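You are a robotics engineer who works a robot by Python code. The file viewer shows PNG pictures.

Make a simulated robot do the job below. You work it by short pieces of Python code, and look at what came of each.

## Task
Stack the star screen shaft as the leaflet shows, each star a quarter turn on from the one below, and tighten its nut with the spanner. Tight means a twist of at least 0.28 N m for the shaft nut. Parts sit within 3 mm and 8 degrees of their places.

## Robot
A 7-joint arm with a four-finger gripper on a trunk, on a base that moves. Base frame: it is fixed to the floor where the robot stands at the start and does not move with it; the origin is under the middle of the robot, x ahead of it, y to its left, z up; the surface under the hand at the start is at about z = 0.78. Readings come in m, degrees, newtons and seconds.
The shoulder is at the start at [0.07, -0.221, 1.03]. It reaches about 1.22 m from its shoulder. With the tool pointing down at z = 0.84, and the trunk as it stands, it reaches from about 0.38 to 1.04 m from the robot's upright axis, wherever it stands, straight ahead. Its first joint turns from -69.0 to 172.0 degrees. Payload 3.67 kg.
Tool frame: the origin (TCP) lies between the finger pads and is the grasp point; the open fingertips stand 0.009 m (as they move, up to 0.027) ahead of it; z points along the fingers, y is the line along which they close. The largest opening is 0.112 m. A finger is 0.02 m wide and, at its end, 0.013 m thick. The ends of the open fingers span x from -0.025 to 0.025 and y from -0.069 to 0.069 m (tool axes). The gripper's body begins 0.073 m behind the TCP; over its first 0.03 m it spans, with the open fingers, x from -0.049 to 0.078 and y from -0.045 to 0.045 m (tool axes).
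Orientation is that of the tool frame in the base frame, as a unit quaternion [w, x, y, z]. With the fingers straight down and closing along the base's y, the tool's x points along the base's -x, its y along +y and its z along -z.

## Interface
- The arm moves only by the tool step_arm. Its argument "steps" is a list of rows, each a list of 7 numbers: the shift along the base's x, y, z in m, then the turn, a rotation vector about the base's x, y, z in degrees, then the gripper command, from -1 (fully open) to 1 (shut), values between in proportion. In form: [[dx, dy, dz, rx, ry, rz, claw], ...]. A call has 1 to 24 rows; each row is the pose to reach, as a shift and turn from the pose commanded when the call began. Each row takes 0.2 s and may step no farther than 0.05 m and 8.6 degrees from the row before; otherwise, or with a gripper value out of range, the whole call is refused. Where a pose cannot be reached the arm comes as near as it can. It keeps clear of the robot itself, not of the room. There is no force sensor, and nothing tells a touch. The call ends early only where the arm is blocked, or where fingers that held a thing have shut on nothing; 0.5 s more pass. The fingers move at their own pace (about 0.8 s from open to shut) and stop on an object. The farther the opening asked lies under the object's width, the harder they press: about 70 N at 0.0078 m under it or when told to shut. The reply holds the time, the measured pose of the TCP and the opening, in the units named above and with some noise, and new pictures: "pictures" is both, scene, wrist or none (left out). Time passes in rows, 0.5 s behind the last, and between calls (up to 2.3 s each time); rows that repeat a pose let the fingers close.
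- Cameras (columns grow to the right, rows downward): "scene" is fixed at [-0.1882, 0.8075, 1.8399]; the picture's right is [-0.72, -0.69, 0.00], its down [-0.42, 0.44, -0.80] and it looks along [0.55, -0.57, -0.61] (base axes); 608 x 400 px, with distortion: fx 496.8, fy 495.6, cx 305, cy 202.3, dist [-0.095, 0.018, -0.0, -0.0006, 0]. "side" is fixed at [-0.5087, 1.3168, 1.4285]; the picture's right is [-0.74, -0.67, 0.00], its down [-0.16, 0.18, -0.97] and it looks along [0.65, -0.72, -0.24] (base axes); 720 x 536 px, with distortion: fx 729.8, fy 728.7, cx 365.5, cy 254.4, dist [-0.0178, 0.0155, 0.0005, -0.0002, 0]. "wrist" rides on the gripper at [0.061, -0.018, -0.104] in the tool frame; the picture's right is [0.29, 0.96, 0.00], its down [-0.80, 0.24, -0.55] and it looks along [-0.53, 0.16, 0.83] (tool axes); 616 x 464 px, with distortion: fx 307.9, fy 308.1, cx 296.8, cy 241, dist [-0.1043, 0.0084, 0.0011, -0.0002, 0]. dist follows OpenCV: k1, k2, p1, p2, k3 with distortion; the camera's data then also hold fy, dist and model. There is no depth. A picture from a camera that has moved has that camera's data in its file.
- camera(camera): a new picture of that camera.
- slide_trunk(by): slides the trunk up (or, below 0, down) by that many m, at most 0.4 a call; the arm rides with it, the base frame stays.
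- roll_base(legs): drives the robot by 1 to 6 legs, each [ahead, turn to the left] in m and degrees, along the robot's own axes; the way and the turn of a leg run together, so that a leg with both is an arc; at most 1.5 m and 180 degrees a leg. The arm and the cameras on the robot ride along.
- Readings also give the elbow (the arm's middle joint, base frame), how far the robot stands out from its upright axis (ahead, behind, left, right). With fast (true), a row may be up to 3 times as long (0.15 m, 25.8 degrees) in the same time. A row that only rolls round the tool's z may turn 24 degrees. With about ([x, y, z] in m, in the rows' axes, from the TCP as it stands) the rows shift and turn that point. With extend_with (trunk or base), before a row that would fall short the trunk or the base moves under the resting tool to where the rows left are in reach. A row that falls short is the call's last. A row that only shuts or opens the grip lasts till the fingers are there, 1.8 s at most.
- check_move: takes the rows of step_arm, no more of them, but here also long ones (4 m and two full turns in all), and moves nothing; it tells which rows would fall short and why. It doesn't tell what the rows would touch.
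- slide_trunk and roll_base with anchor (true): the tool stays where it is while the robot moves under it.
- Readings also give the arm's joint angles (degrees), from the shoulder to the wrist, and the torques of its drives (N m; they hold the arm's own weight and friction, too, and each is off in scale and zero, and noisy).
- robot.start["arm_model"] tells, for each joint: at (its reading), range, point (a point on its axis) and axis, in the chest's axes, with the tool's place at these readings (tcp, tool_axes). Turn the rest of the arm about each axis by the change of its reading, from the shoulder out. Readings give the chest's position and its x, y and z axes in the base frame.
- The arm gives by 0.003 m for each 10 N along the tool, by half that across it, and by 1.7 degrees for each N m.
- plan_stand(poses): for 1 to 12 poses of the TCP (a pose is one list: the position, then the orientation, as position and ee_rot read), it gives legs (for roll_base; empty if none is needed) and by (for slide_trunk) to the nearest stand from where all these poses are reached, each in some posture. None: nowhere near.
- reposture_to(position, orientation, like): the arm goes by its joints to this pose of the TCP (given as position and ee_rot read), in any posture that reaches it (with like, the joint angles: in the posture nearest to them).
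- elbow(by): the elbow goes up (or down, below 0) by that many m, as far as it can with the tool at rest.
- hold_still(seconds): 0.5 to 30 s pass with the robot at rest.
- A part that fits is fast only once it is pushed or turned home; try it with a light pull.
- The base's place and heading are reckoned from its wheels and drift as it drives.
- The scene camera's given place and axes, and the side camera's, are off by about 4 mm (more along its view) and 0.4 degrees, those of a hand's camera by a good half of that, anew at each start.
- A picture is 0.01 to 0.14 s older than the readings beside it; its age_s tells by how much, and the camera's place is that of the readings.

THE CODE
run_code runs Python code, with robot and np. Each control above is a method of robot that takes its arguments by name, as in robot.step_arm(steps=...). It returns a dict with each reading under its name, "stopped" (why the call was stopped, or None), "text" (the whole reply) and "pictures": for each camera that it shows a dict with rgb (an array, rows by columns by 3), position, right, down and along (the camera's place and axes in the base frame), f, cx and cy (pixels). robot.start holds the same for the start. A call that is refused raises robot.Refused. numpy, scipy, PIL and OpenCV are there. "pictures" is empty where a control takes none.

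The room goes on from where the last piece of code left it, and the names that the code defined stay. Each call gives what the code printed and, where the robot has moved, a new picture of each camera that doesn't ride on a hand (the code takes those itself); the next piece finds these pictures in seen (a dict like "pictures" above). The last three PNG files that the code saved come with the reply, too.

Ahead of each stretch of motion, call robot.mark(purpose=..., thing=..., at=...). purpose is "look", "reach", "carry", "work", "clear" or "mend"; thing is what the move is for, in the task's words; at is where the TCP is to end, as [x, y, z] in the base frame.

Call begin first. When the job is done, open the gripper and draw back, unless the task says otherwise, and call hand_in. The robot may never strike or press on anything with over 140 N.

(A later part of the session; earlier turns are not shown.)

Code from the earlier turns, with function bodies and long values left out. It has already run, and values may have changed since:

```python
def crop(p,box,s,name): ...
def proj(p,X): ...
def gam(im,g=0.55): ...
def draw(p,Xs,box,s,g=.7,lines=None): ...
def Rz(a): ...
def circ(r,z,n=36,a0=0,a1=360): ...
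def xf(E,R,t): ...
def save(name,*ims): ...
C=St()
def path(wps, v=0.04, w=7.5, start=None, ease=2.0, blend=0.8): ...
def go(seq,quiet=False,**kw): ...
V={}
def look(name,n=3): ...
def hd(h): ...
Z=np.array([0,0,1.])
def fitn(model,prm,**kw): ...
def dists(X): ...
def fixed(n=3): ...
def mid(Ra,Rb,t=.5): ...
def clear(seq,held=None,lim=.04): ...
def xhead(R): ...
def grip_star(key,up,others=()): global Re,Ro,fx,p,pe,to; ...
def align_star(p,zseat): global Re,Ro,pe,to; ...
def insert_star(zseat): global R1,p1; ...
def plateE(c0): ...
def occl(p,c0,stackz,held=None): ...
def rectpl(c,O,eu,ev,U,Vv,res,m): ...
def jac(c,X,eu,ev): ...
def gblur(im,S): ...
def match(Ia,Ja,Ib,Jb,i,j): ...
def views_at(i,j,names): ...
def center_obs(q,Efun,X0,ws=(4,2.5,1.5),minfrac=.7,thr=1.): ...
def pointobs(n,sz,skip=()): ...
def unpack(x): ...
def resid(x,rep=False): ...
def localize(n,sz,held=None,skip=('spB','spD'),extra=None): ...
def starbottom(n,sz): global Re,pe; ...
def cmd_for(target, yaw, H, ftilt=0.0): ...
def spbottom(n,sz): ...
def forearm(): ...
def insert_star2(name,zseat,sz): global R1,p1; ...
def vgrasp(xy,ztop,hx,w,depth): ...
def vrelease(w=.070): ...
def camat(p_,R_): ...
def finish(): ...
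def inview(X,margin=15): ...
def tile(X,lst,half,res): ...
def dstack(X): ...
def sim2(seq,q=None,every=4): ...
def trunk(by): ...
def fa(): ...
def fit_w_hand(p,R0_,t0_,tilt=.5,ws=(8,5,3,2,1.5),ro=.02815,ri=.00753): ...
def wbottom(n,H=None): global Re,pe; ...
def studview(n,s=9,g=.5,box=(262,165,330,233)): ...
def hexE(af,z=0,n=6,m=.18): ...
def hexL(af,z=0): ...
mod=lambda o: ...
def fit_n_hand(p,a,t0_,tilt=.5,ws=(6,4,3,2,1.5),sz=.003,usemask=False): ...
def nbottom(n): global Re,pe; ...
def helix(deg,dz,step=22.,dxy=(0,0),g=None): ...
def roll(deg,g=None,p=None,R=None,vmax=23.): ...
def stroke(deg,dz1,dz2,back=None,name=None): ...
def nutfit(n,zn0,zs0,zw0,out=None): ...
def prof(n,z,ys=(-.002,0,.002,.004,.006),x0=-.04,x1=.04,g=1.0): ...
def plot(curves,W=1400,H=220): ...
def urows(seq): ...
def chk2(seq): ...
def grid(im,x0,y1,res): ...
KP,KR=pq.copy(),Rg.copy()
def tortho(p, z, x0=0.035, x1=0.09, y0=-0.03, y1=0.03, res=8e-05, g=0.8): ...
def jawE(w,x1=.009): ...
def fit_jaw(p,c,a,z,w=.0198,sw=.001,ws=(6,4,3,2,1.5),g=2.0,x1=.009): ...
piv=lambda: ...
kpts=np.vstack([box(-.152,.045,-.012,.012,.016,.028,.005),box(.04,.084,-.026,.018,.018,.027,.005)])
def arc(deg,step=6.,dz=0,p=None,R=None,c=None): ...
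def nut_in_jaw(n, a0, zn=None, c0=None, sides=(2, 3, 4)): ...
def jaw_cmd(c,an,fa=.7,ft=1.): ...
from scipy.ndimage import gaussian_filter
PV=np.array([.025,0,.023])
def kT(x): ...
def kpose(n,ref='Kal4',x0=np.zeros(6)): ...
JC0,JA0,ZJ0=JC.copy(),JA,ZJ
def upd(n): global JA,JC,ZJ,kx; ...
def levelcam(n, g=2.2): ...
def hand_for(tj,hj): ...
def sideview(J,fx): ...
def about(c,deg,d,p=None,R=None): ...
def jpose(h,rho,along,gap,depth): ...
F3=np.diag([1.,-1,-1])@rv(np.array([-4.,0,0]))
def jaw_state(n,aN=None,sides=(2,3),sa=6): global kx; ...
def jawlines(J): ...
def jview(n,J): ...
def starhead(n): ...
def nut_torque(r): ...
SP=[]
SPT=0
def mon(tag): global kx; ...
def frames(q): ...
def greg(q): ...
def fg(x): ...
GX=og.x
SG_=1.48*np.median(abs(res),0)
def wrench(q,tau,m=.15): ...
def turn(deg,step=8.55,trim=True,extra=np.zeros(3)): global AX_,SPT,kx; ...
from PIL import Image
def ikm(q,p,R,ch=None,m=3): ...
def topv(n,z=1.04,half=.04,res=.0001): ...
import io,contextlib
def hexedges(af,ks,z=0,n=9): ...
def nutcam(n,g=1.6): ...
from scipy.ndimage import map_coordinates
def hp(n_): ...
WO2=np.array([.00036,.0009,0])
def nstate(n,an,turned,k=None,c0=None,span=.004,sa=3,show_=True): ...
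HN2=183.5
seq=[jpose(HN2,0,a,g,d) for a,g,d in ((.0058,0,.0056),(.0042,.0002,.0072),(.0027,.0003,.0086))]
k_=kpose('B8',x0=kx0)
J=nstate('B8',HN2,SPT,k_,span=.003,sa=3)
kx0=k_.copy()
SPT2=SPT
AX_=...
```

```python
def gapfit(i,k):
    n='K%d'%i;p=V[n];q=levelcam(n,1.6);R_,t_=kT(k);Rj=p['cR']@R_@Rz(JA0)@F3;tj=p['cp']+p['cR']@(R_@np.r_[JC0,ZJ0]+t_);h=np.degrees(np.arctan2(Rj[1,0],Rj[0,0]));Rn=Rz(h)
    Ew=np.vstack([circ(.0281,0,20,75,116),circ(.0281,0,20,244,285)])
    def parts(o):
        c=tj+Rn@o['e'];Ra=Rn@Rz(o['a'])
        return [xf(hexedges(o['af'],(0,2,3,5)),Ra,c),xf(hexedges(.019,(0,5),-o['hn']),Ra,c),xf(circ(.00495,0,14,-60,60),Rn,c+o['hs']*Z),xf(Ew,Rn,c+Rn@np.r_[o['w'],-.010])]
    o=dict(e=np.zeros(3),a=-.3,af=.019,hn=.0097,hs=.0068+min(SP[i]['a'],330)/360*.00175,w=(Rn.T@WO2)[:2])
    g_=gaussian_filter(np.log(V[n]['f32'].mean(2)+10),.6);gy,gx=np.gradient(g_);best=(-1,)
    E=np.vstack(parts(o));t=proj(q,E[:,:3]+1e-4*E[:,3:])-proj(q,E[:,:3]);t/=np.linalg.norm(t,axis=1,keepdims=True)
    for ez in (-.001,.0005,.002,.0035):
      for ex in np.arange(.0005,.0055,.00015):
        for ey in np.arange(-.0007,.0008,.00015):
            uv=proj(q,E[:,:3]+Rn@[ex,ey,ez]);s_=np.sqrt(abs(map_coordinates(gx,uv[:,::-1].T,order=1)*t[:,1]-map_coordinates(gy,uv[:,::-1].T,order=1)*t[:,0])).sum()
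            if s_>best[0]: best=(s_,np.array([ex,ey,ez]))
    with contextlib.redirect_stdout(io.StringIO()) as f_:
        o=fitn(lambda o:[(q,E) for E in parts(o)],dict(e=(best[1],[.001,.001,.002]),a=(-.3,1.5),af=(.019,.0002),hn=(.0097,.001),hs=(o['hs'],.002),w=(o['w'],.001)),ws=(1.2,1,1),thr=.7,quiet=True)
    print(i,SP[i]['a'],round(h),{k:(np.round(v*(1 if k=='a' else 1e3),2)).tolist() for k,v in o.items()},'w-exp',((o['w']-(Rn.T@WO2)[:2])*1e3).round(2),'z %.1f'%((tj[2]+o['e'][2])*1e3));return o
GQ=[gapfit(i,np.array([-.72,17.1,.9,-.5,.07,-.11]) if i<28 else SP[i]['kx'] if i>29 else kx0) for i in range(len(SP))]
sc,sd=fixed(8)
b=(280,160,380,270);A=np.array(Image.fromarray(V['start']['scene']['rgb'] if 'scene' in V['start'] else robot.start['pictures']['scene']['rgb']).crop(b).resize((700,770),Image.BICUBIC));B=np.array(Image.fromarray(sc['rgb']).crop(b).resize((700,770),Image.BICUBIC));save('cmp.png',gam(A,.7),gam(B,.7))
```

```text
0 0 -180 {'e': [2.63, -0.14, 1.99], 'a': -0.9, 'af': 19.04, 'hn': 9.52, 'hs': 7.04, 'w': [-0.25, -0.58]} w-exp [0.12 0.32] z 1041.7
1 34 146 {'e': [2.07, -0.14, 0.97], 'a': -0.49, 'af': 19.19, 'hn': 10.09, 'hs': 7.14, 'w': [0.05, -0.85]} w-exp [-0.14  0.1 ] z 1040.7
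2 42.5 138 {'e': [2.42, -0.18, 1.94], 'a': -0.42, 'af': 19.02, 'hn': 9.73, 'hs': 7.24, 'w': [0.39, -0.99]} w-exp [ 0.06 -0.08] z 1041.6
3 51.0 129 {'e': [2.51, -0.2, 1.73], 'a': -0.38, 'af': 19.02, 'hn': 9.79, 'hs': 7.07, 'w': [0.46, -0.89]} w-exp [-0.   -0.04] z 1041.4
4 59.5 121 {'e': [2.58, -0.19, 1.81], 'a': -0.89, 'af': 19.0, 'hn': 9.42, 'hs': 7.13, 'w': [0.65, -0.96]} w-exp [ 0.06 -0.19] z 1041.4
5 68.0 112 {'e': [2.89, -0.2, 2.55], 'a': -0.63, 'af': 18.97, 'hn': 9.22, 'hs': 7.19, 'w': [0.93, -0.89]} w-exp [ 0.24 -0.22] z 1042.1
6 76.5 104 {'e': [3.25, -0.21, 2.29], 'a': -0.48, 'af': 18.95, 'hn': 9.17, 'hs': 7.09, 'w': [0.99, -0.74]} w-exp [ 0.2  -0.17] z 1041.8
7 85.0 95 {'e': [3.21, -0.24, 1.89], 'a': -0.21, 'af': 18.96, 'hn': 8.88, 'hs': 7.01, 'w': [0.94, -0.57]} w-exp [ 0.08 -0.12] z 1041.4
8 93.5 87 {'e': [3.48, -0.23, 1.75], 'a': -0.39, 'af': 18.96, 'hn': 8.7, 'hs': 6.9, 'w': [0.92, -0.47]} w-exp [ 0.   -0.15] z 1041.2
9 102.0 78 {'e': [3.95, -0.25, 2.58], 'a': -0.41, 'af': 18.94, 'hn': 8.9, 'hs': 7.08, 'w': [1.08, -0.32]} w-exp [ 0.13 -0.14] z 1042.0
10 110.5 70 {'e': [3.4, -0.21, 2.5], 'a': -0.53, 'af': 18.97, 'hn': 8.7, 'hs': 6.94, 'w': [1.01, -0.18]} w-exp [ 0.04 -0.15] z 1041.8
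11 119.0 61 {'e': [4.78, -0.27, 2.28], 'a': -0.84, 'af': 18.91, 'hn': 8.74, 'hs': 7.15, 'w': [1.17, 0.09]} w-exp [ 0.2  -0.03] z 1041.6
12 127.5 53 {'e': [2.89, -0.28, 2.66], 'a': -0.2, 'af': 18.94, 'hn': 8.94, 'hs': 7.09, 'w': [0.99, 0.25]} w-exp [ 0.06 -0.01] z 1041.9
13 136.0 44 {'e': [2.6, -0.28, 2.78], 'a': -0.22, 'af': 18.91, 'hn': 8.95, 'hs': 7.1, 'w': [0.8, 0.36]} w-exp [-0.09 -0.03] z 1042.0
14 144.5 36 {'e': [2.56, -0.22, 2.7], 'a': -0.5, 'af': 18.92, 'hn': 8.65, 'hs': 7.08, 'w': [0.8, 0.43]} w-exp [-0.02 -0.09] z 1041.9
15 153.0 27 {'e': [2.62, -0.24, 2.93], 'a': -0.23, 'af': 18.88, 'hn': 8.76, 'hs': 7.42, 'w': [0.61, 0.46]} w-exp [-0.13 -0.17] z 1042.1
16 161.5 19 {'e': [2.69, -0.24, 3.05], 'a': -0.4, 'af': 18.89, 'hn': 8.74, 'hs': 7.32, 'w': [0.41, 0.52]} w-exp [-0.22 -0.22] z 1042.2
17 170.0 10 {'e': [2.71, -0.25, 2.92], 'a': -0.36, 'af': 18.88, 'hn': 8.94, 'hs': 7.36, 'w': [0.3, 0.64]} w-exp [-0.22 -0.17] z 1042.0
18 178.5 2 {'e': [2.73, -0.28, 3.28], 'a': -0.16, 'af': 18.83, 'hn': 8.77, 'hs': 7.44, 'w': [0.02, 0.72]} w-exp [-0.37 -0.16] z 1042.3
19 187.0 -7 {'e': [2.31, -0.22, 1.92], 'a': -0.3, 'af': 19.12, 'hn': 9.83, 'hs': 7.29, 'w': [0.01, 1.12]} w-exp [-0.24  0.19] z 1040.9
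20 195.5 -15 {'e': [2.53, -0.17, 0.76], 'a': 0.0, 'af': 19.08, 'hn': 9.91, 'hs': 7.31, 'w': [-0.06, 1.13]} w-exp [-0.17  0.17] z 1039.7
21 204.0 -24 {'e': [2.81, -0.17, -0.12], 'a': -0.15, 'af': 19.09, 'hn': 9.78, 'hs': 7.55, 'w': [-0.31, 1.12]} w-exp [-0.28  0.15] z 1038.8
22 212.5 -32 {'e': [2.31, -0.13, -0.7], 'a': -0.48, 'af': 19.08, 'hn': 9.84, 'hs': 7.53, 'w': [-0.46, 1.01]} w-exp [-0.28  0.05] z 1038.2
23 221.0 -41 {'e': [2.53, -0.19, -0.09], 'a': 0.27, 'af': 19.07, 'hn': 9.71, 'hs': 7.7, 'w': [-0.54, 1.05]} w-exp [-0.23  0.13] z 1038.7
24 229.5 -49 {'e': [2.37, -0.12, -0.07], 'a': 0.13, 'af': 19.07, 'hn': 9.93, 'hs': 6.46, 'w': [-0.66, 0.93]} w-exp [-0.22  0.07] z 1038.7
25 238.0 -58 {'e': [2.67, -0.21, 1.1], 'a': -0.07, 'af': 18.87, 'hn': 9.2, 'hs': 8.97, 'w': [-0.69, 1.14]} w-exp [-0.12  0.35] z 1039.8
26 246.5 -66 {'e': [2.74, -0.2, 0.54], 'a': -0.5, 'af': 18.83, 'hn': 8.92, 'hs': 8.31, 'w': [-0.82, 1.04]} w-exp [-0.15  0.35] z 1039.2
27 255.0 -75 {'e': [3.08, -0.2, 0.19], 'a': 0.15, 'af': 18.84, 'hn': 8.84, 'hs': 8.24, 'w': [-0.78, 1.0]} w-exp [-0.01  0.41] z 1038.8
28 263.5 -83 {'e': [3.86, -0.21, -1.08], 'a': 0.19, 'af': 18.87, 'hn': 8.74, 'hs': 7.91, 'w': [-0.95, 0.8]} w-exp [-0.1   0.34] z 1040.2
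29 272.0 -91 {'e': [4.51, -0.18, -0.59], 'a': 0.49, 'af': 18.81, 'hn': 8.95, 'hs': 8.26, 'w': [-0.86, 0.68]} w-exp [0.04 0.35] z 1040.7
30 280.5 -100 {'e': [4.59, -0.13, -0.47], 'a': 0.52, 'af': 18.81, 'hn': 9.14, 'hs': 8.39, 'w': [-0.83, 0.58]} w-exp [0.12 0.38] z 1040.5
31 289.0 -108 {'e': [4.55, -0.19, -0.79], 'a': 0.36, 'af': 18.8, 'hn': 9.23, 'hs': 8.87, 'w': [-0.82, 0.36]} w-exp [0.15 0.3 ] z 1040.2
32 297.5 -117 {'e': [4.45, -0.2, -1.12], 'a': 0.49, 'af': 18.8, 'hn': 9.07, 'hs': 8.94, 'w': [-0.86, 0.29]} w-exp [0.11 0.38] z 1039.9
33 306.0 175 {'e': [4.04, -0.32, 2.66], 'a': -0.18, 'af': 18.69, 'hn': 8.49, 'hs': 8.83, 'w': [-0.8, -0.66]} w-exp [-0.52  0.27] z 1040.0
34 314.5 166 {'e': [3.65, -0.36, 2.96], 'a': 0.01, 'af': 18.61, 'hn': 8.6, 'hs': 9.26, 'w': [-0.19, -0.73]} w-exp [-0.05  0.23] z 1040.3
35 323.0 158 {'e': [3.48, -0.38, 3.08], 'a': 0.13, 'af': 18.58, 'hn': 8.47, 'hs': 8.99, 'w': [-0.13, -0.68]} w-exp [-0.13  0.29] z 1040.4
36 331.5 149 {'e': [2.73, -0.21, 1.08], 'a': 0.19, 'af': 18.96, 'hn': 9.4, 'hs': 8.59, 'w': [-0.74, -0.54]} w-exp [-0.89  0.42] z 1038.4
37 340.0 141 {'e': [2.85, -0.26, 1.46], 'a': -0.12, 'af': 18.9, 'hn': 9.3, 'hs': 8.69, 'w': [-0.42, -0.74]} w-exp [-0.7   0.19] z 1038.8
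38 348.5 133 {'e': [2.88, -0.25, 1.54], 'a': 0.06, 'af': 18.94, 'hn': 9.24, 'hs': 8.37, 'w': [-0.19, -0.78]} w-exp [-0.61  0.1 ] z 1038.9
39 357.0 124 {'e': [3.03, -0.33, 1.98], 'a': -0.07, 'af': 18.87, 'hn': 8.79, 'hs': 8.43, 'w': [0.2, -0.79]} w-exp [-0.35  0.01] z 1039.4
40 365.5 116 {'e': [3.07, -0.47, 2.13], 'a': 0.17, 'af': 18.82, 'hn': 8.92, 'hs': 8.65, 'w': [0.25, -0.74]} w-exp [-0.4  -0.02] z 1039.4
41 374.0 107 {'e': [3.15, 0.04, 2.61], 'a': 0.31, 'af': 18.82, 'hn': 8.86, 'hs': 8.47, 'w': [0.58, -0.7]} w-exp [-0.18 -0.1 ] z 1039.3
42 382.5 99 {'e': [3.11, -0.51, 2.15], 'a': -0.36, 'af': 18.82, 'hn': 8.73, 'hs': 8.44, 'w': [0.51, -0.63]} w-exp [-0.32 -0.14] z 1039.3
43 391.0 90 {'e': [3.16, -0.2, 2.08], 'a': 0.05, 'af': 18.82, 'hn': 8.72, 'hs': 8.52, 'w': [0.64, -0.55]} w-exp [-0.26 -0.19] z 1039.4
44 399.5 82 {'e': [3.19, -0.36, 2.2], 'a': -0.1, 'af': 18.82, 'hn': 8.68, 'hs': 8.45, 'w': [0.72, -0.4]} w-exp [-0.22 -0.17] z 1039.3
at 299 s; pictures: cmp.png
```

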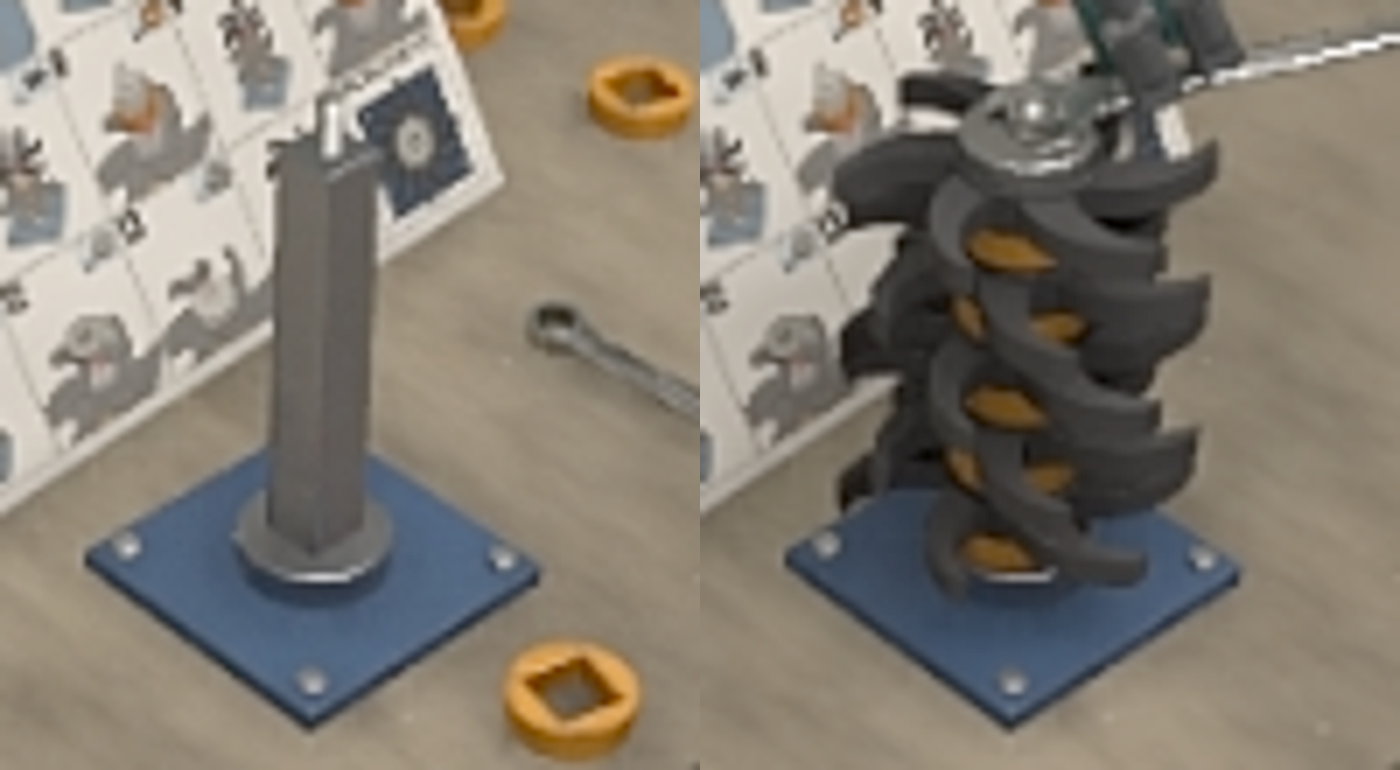

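```python
kx0=np.array([-.75,21.45,.3,-.27,.08,-.09]);kx=kx0.copy()
robot.mark(purpose='work',thing='shaft nut, with the spanner',at=[float(v) for v in arc(-76.5,8.55,0,c=AX_)[-1][0]])
for i in range(9):
    m_=turn(8.5)
    if m_['w'][3]>.4 or (m_['fz']+m_['ez'])/2>.75 or np.linalg.norm(m_['w'][:3])>8: break
crop(V['K%d'%(len(SP)-1)],(180,0,500,340),3,'k.png')
```

```text
turned 408.0 lag vis 2.74 read 0.66 fk 0.57 tau [34.59, -6.67, 16.79, -8.32, 0.52, -0.03, 0.51] in-hand [-0.87 19.47 -1.33] shift [-0.2 -2.   1.9] pts ['53/125:0.31'] w 0.0227 q7 12.1
     force, twist [1.26 1.79 3.36 0.42] axis [ 593.9 -115.1]
at 299 s; pictures: scene, side, k.png
```

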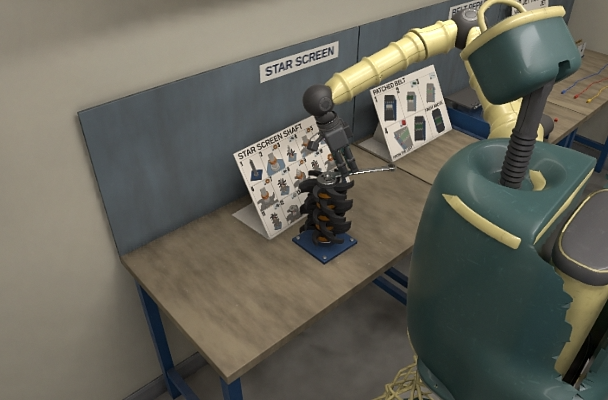

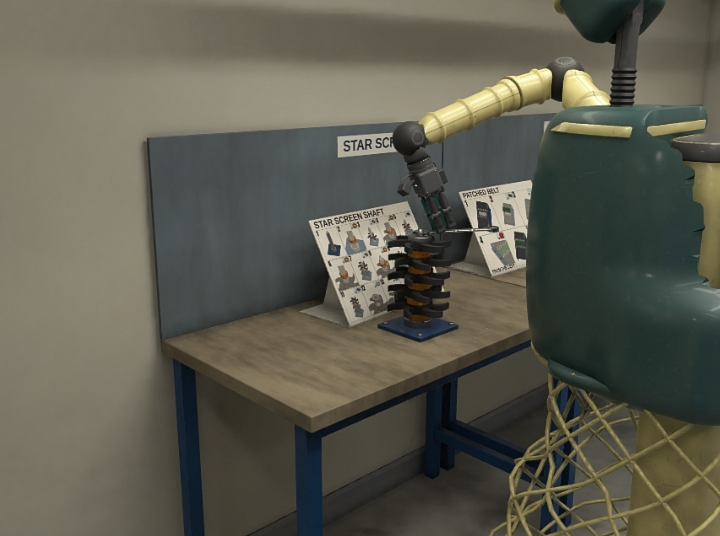

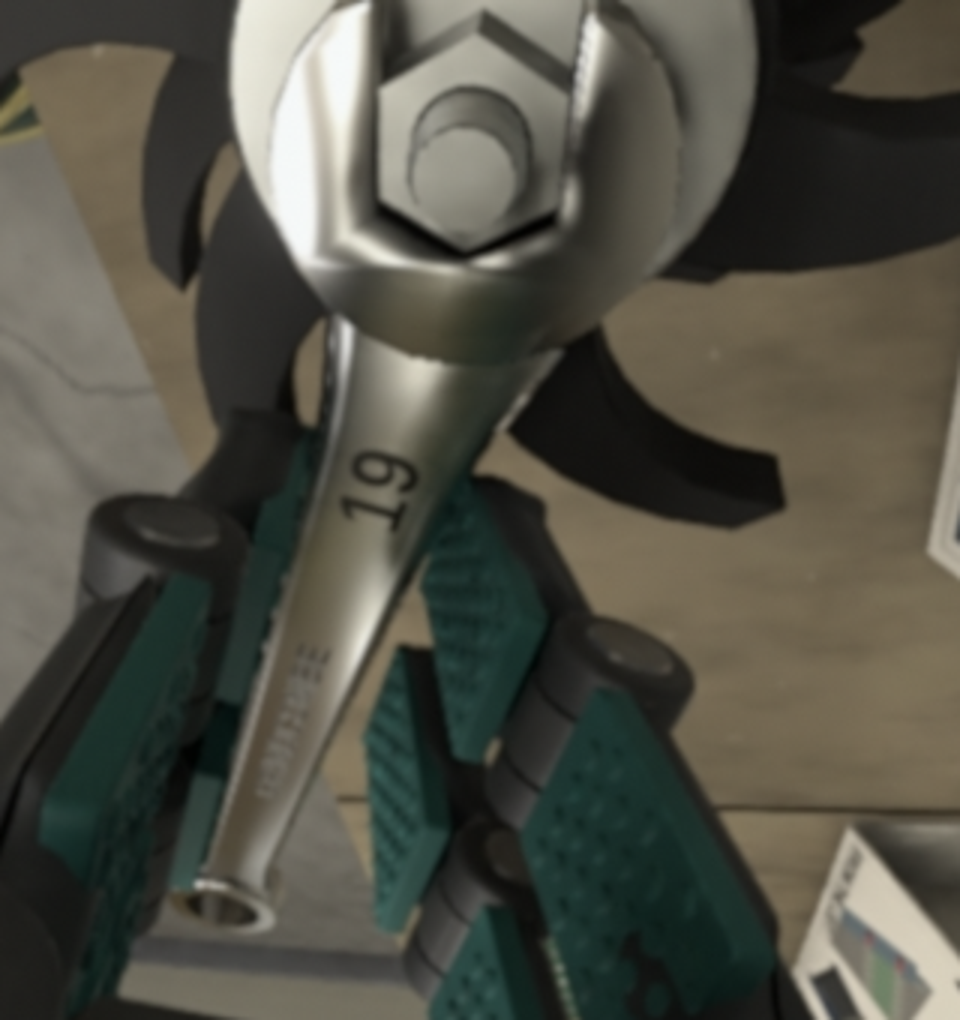

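```python
for i in range(2):
    m_=turn(4,trim=False)
    if m_['w'][3]>.7 or (m_['fz']+m_['ez'])/2>1.2 or np.linalg.norm(m_['w'][:3])>10: break
crop(V['K%d'%(len(SP)-1)],(180,0,500,340),3,'k.png')
for i in range(44,len(SP)): gapfit(i,kx0)
```

```text
turned 412.0 lag vis 2.51 read 0.62 fk 0.69 tau [34.27, -7.07, 16.16, -8.64, 1.03, 0.37, 0.16] in-hand [-0.12 22.31  1.8 ] shift [-0.3 -2.3  2. ] pts ['49/122:0.31'] w 0.0227 q7 15.4
     force, twist [-0.9   1.14  3.79  0.2 ] axis [ 593.9 -115.1]
turned 416.0 lag vis 0.68 read 1.04 fk 0.90 tau [35.74, -6.46, 16.23, -6.53, 1.49, 0.52, 0.38] in-hand [-0.48 23.14  0.64] shift [ 1.  -0.4  3.5] pts ['36/124:0.30'] w 0.0227 q7 18.8
     force, twist [-2.9   0.65  5.21  0.5 ] axis [ 593.9 -115.1]
44 399.5 82 {'e': [3.2, -0.36, 2.1], 'a': -0.1, 'af': 18.82, 'hn': 8.68, 'hs': 8.45, 'w': [0.72, -0.4]} w-exp [-0.22 -0.17] z 1039.3
45 408.0 73 {'e': [3.3, -0.21, 2.21], 'a': 0.24, 'af': 18.85, 'hn': 8.63, 'hs': 8.32, 'w': [0.8, -0.23]} w-exp [-0.16 -0.15] z 1039.3
46 412.0 69 {'e': [3.38, 0.04, 2.21], 'a': 0.54, 'af': 18.81, 'hn': 8.82, 'hs': 8.54, 'w': [0.96, -0.21]} w-exp [-0.01 -0.2 ] z 1039.3
47 416.0 65 {'e': [3.52, 0.35, 2.62], 'a': 1.07, 'af': 18.82, 'hn': 8.83, 'hs': 8.57, 'w': [1.14, -0.08]} w-exp [ 0.17 -0.13] z 1039.7
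at 300 s; pictures: scene, side, k.png
```

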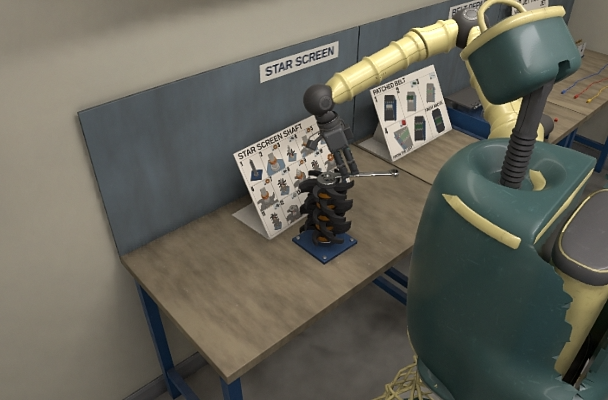

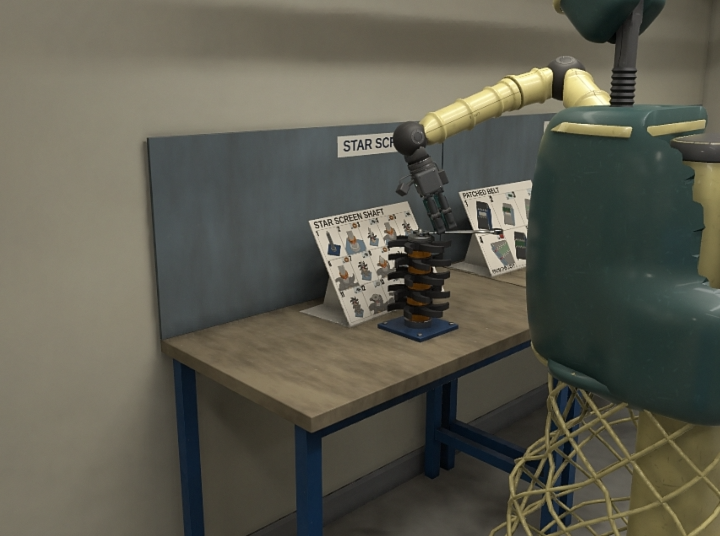

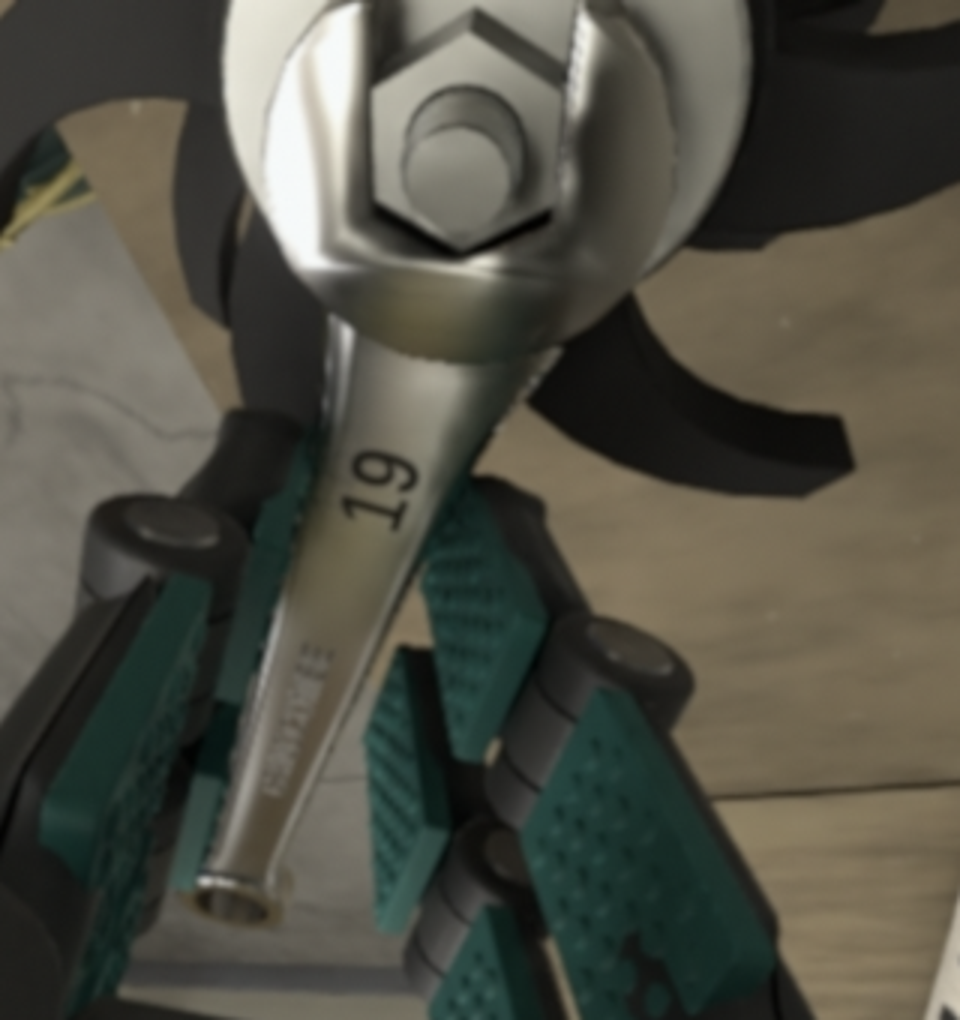

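```python
r=robot.camera(camera='wrist');print(r.keys());print(r['text'][:600])
print(SG_,GX.round(3))
for m in SP[33:]: print(m['a'],m['tau'],m['w'].round(2),round(m['fz'],2),round(m['ez'],2))
```

```text
dict_keys(['stopped', 'text', 'taken', 'pictures'])
taken
[0.99142525 1.03807981 0.77617827 0.77377934 0.16288944 0.21500987 0.09643019] [ 1.958  3.939  0.749  1.664  1.519 -0.207  0.085  0.905  1.078  0.955  1.021  0.995  1.03   1.001 -1.842  0.073 -1.294 -1.12  -0.039 -0.374  0.124]
306.0 [33.52 -7.69 15.19 -4.41  0.43 -0.12  0.02] [-4.66  1.22  1.14 -0.08] 0.17 0.29
314.5 [33.32 -6.12 13.43 -4.92  0.08  0.    0.16] [-2.75  0.33 -1.07  0.09] -0.15 -0.1
323.0 [33.23 -6.65 13.49 -5.    0.31  0.16 -0.02] [-3.54  0.2  -0.81 -0.02] -0.05 -0.04
331.5 [35.11 -4.39 14.42 -6.17 -1.11  0.72  0.14] [ 1.72 -2.33  1.02  0.01] 0.36 0.34
340.0 [32.54 -8.87 14.5  -4.07  0.43 -0.53  0.14] [-2.87  3.98 -2.17 -0.03] 0.26 0.35
348.5 [33.   -7.23 14.28 -5.53 -0.3  -0.51  0.43] [ 0.66  3.13 -2.48  0.14] 0.41 0.29
357.0 [32.09 -6.54 14.09 -8.11 -0.71  0.32  0.17] [ 2.1  -0.27 -1.96 -0.09] 0.01 0.03
365.5 [33.74 -6.02 14.6  -7.07 -0.1   1.02  0.18] [-0.4  -1.81  0.99  0.11] 0.31 0.39
374.0 [34.73 -5.81 14.41 -7.52 -0.23  0.49  0.43] [ 1.25 -0.39  0.77  0.24] 0.25 0.36
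382.5 [35.58 -4.84 13.36 -8.31 -0.44  1.4   0.25] [ 1.33 -4.32  2.04  0.04] 0.12 0.18
391.0 [34.77 -5.41 13.32 -7.07  0.15  1.52  0.37] [-0.73 -4.13  1.67  0.25] 0.09 0.19
399.5 [32.56 -6.32 12.23 -6.6   0.26  1.38  0.28] [-1.13 -3.79 -1.35  0.13] 0.54 0.55
408.0 [34.59 -6.67 16.79 -8.32  0.52 -0.03  0.51] [1.26 1.79 3.36 0.42] 0.57 0.66
412.0 [34.27 -7.07 16.16 -8.64  1.03  0.37  0.16] [-0.9   1.14  3.79  0.2 ] 0.69 0.62
416.0 [35.74 -6.46 16.23 -6.53  1.49  0.52  0.38] [-2.9   0.65  5.21  0.5 ] 0.9 1.04
at 300 s; pictures: none, as the robot has not moved
```

```python
for i in range(2):
    h_=HN2-(SPT-SPT2)-3
    m_=turn(5,trim=False,extra=.0005*hd(h_+90))
    if m_['w'][3]>.85 or (m_['fz']+m_['ez'])/2>1.5 or np.linalg.norm(m_['w'][:3])>13: break
crop(V['K%d'%(len(SP)-1)],(180,0,500,340),3,'k.png')
for i in range(47,len(SP)): gapfit(i,kx0)
```

```text
turned 421.0 lag vis 0.24 read 0.92 fk 0.89 tau [35.06, -6.23, 15.2, -5.96, 1.91, 0.15, 0.24] in-hand [-0.72 22.74 -0.81] shift [1.8 0.9 5.2] pts ['33/124:0.25'] w 0.0227 q7 23.1
     force, twist [-4.03  2.04  3.7   0.49] axis [ 593.4 -114.9]
turned 426.0 lag vis 0.30 read 0.85 fk 0.85 tau [35.2, -8.25, 17.26, -4.48, 2.86, -1.1, 0.2] in-hand [-0.12 24.43  1.39] shift [2.4 1.  5.9] pts ['27/120:0.23'] w 0.0227 q7 27.5
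     force, twist [-5.5   7.87  4.23  0.8 ] axis [ 593.  -114.6]
47 416.0 65 {'e': [3.52, 0.35, 2.62], 'a': 1.07, 'af': 18.82, 'hn': 8.83, 'hs': 8.57, 'w': [1.14, -0.08]} w-exp [ 0.17 -0.13] z 1039.7
48 421.0 60 {'e': [3.61, 0.48, 2.83], 'a': 1.56, 'af': 18.81, 'hn': 8.78, 'hs': 8.61, 'w': [0.64, -0.07]} w-exp [-0.32 -0.21] z 1039.9
49 426.0 55 {'e': [3.71, 0.63, 3.4], 'a': 2.01, 'af': 18.78, 'hn': 8.75, 'hs': 8.63, 'w': [0.6, -0.02]} w-exp [-0.34 -0.24] z 1040.4
at 301 s; pictures: scene, side, k.png
```

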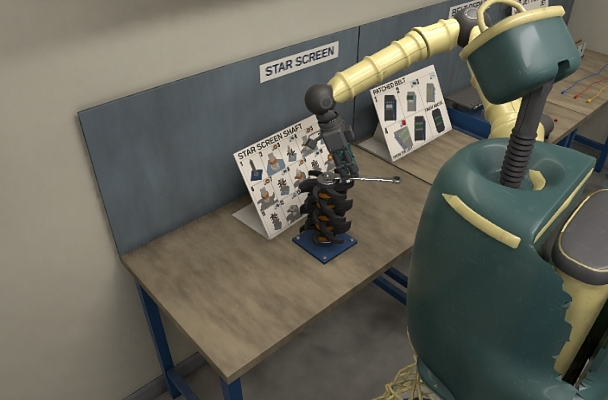

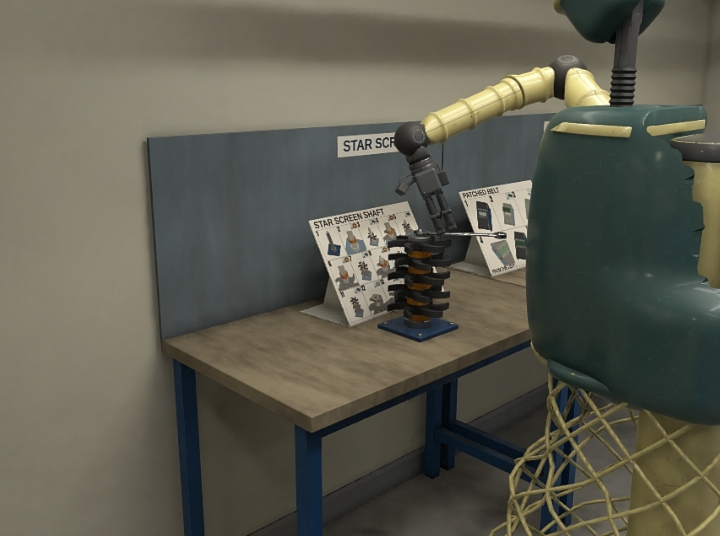

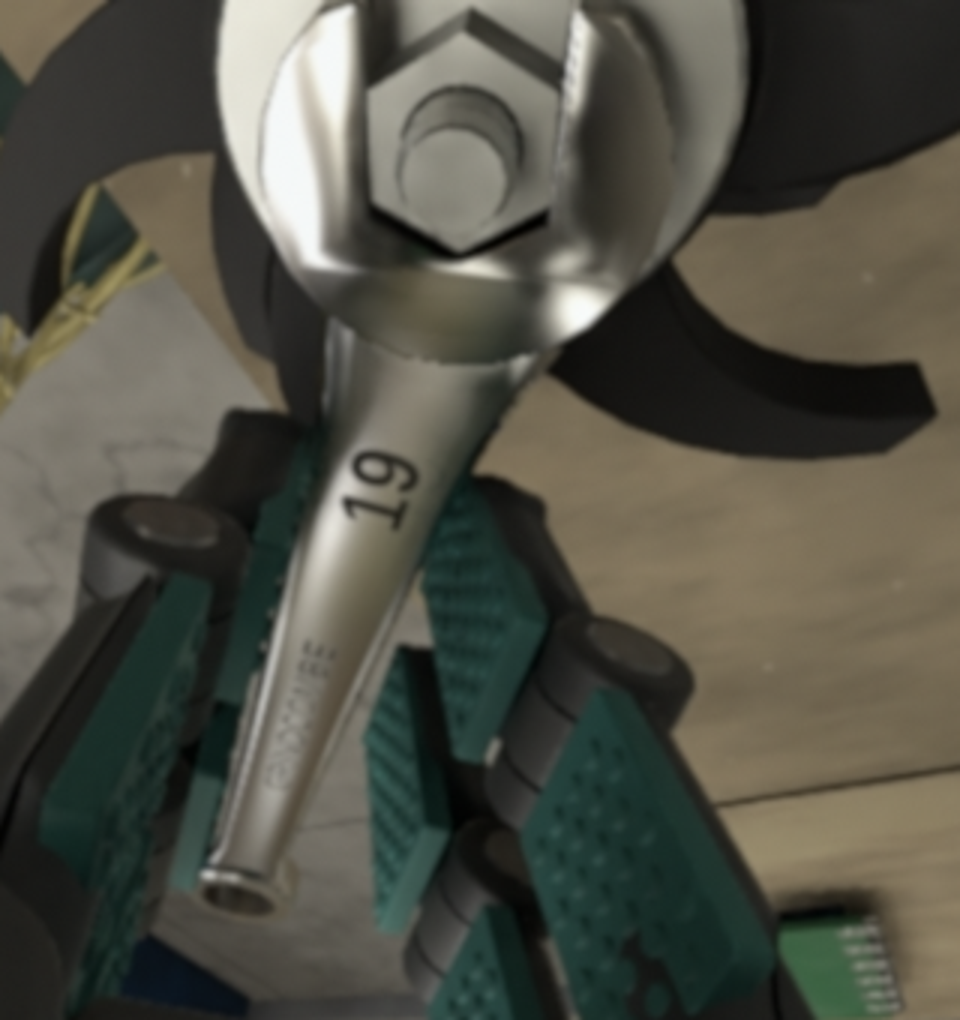

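```python
a_=np.array([m['a'] for m in SP[44:]]);t_=np.array([m['w'][3] for m in SP[44:]]);pf=np.polyfit(a_,t_,1);print('twist fit',np.polyval(pf,SPT),pf)
look('Ktight',6)
R_,t_=kT(kx0);Rj=C.R@R_@Rz(JA0)@F3;tj=C.p+C.R@(R_@np.r_[JC0,ZJ0]+t_);h=np.degrees(np.arctan2(Rj[1,0],Rj[0,0]));Rn=Rz(h)
nut=tj+Rn@[.0037,.00063,0]+[.0002,-.00076,0];rest=tj+Rn@[.0037,-.00025,0];print(h,nut,rest,AX_,PV,xhead(C.R))
u=about(rest,2.6,np.r_[(nut-rest)[:2],0]);print((u[0]-C.p)*1e3,Rn.T@(u[0]-C.p)*1e3)
kxn=np.array([-.75,23.8,.5,-.27,.08,-.09]);Rk,tk=kT(kxn);kp=kpts@Rk.T+tk;print(kpts.min(0),kpts.max(0),kp.min(0),kp.max(0),KP)
hov=np.r_[KP[0]+.010,KP[1],.7805+kp[:,2].max()+.018];print(hov)
seq=[u]+[(u[0]+d*Z-b*hd(h),u[1],1.) for d,b in ((.003,.0005),(.008,.0015),(.015,.004))]
s0=seq[-1]
seq+=path([(s0[0]+[-.012,-.022,.015],mid(s0[1],KR,.07),None,.02),([.515,-.255,1.08],mid(s0[1],KR,.38),None),([.502,-.32,.99],mid(s0[1],KR,.75),None),(hov,KR,None,.02)],w=8.2,start=s0)
clear(seq[4:],kp);chk2(seq);sim2(seq)
for s in seq: X=kp@s[1].T+s[0];print(s[0].round(3),round(xhead(s[1])),X[np.argmin(kp[:,0])].round(3),{k:round(v,3) for k,v in dists(X).items() if v<.05})
```

```text
twist fit 0.6955423603956667 [ 0.02207729 -8.70938248]
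55.071353232308255 [ 0.59338603 -0.11361104  1.03703599] [ 0.59390751 -0.11335489  1.03703599] [ 0.59302622 -0.11463699  1.0386    ] [0.025 0.    0.023] 39.233335614281316
[ 1.404461  -2.1446364  0.       ] [-0.95418147 -2.37939356  0.        ]
[-0.152 -0.026  0.016] [0.084 0.018 0.028] [-0.14016972 -0.02590238 -0.00567262] [0.08061449 0.01847788 0.09905004] [ 0.4908538 -0.3352077  0.8086   ]
[ 0.5008538  -0.3352077   0.89755004]
20 {('fing', 'shaft'): (0.0367, 0), ('fing', 'stack'): (0.0172, 0), ('held', 'shaft'): (0.0, 0), ('held', 'stack'): (0.0156, 0), ('held', 'table'): (0.017, 19)}
every row is in reach
3 [ 0.55  -0.16   1.079] [124.  40.  58. 119. 124.  89.  25.] elb [ 0.43 -0.53  1.43] sw 64 d_stack 0.224
7 [ 0.531 -0.204  1.09 ] [125.  47.  60. 124. 118.  93.   4.] elb [ 0.39 -0.58  1.41] sw 69 d_stack 0.241
11 [ 0.515 -0.256  1.076] [124.  56.  62. 131. 108.  95. -27.] elb [ 0.34 -0.63  1.37] sw 74 d_stack 0.255
15 [ 0.507 -0.297  1.022] [120.  65.  60. 135.  97.  91. -61.] elb [ 0.3  -0.68  1.32] sw 78 d_stack 0.236
19 [ 0.502 -0.325  0.958] [116.  72.  57. 136.  88.  83. -95.] elb [ 0.25 -0.71  1.27] sw 79 d_stack 0.209
23 [ 0.501 -0.335  0.898] [ 111.   75.   54.  135.   83.   75. -120.] elb [ 0.23 -0.71  1.25] sw 78 d_stack 0.189
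[ 0.553 -0.157  1.064] 42 [ 0.433 -0.268  1.034] {'shaft': np.float64(0.0), 'stack': np.float64(0.007)}
[ 0.552 -0.157  1.067] 42 [ 0.433 -0.269  1.037] {'shaft': np.float64(0.0), 'stack': np.float64(0.01)}
[ 0.552 -0.158  1.072] 42 [ 0.432 -0.269  1.042] {'shaft': np.float64(0.0), 'stack': np.float64(0.015)}
[ 0.55  -0.16   1.079] 42 [ 0.431 -0.271  1.049] {'shaft': np.float64(0.0), 'stack': np.float64(0.022)}
[ 0.548 -0.165  1.082] 44 [ 0.432 -0.28   1.052] {'shaft': np.float64(0.003), 'stack': np.float64(0.025)}
[ 0.541 -0.177  1.089] 50 [ 0.437 -0.302  1.057] {'shaft': np.float64(0.012), 'stack': np.float64(0.032)}
[ 0.536 -0.191  1.092] 57 [ 0.448 -0.327  1.056] {'shaft': np.float64(0.024), 'stack': np.float64(0.036)}
[ 0.531 -0.204  1.09 ] 66 [ 0.462 -0.35   1.05 ] {'shaft': np.float64(0.033), 'stack': np.float64(0.035)}
[ 0.527 -0.218  1.087] 74 [ 0.478 -0.37   1.044] {'shaft': np.float64(0.045), 'stack': np.float64(0.034)}
[ 0.523 -0.231  1.085] 81 [ 0.495 -0.387  1.037] {'stack': np.float64(0.034)}
[ 0.518 -0.244  1.082] 89 [ 0.511 -0.402  1.03 ] {'stack': np.float64(0.036)}
[ 0.515 -0.256  1.076] 97 [ 0.529 -0.412  1.019] {'stack': np.float64(0.036)}
[ 0.513 -0.267  1.063] 105 [ 0.547 -0.417  1.003] {'stack': np.float64(0.039)}
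[ 0.511 -0.277  1.05 ] 113 [ 0.565 -0.419  0.985] {'stack': np.float64(0.049)}
[ 0.509 -0.287  1.036] 120 [ 0.581 -0.419  0.967] {}
[ 0.507 -0.297  1.022] 128 [ 0.596 -0.416  0.949] {}
[ 0.505 -0.307  1.008] 136 [ 0.609 -0.411  0.932] {}
[ 0.503 -0.316  0.994] 143 [ 0.619 -0.403  0.914] {}
[ 0.502 -0.322  0.977] 150 [ 0.628 -0.391  0.895] {}
[ 0.502 -0.325  0.958] 157 [ 0.635 -0.376  0.874] {}
[ 0.501 -0.328  0.939] 164 [ 0.639 -0.36   0.853] {}
[ 0.501 -0.332  0.92 ] 171 [ 0.642 -0.344  0.833] {'table': np.float64(0.04)}
[ 0.501 -0.334  0.904] 177 [ 0.642 -0.33   0.816] {'table': np.float64(0.023)}
[ 0.501 -0.335  0.898] 180 [ 0.641 -0.325  0.81 ] {'table': np.float64(0.017)}
at 301 s; pictures: scene, side
```

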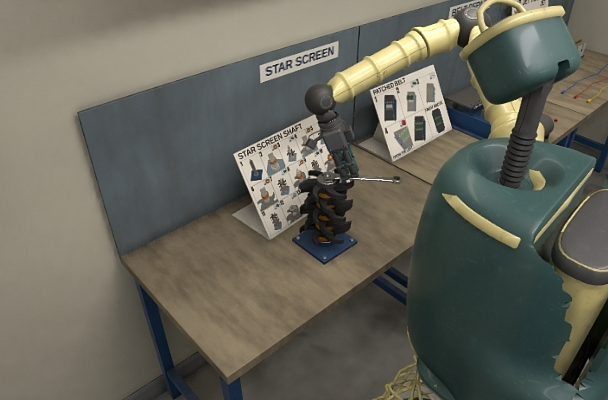

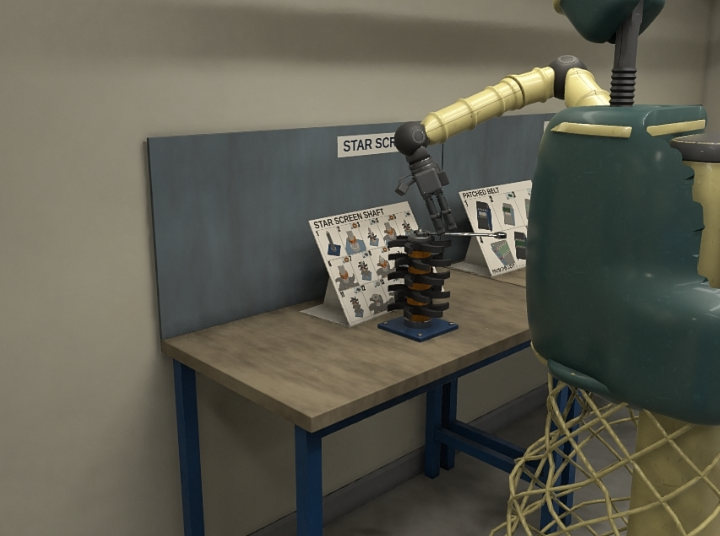

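```python
robot.mark(purpose='carry',thing='spanner, back to its place',at=[float(v) for v in KP])
go(seq);look('P1',4);k_=kpose('P1',x0=kxn);crop(V['P1'],(150,0,530,360),2.5,'k.png')
sc,sd=fixed(4);Rk,tk=kT(k_);ln=np.array([[.084,0,.023],[-.152,0,.023]])@Rk.T+tk;ln=ln@C.R.T+C.p+[.001,.0035,.001]
def around(cam,X,w,h,s,L=()):
    c=proj(cam,np.array([X]))[0].astype(int);return draw(cam,list(L),np.array([c[0]-w,c[1]-h,c[0]+w,c[1]+h]),s,.7)
save('f.png',around(sc,[.56,-.3,.87],55,55,7,[ln]),around(sd,[.56,-.3,.87],55,55,7,[ln]));print(ln)
```

```text
t 306.7 p [ 0.5019 -0.3312  0.9007] err mm [1.  4.  3.1] deg [ 0.    0.11 -0.04] w 0.0227
  q [111.1, 74.2, 55.1, 135.0, 83.7, 75.9, -119.8] tau [19.94, -11.29, 13.72, -0.44, -0.05, -0.25, 0.17] elb [0.2361, -0.7135, 1.2443] chest [-0.0009, -0.0006, 1.2009]
P1 spanner turn deg [-0.57 18.23  0.04] shift mm [-1.04  0.09 -0.05] ncc 0.24
[[ 0.42185634 -0.33125207  0.8940613 ]
 [ 0.64600587 -0.3322036   0.8202231 ]]
at 307 s; pictures: scene, side, k.png, f.png
```

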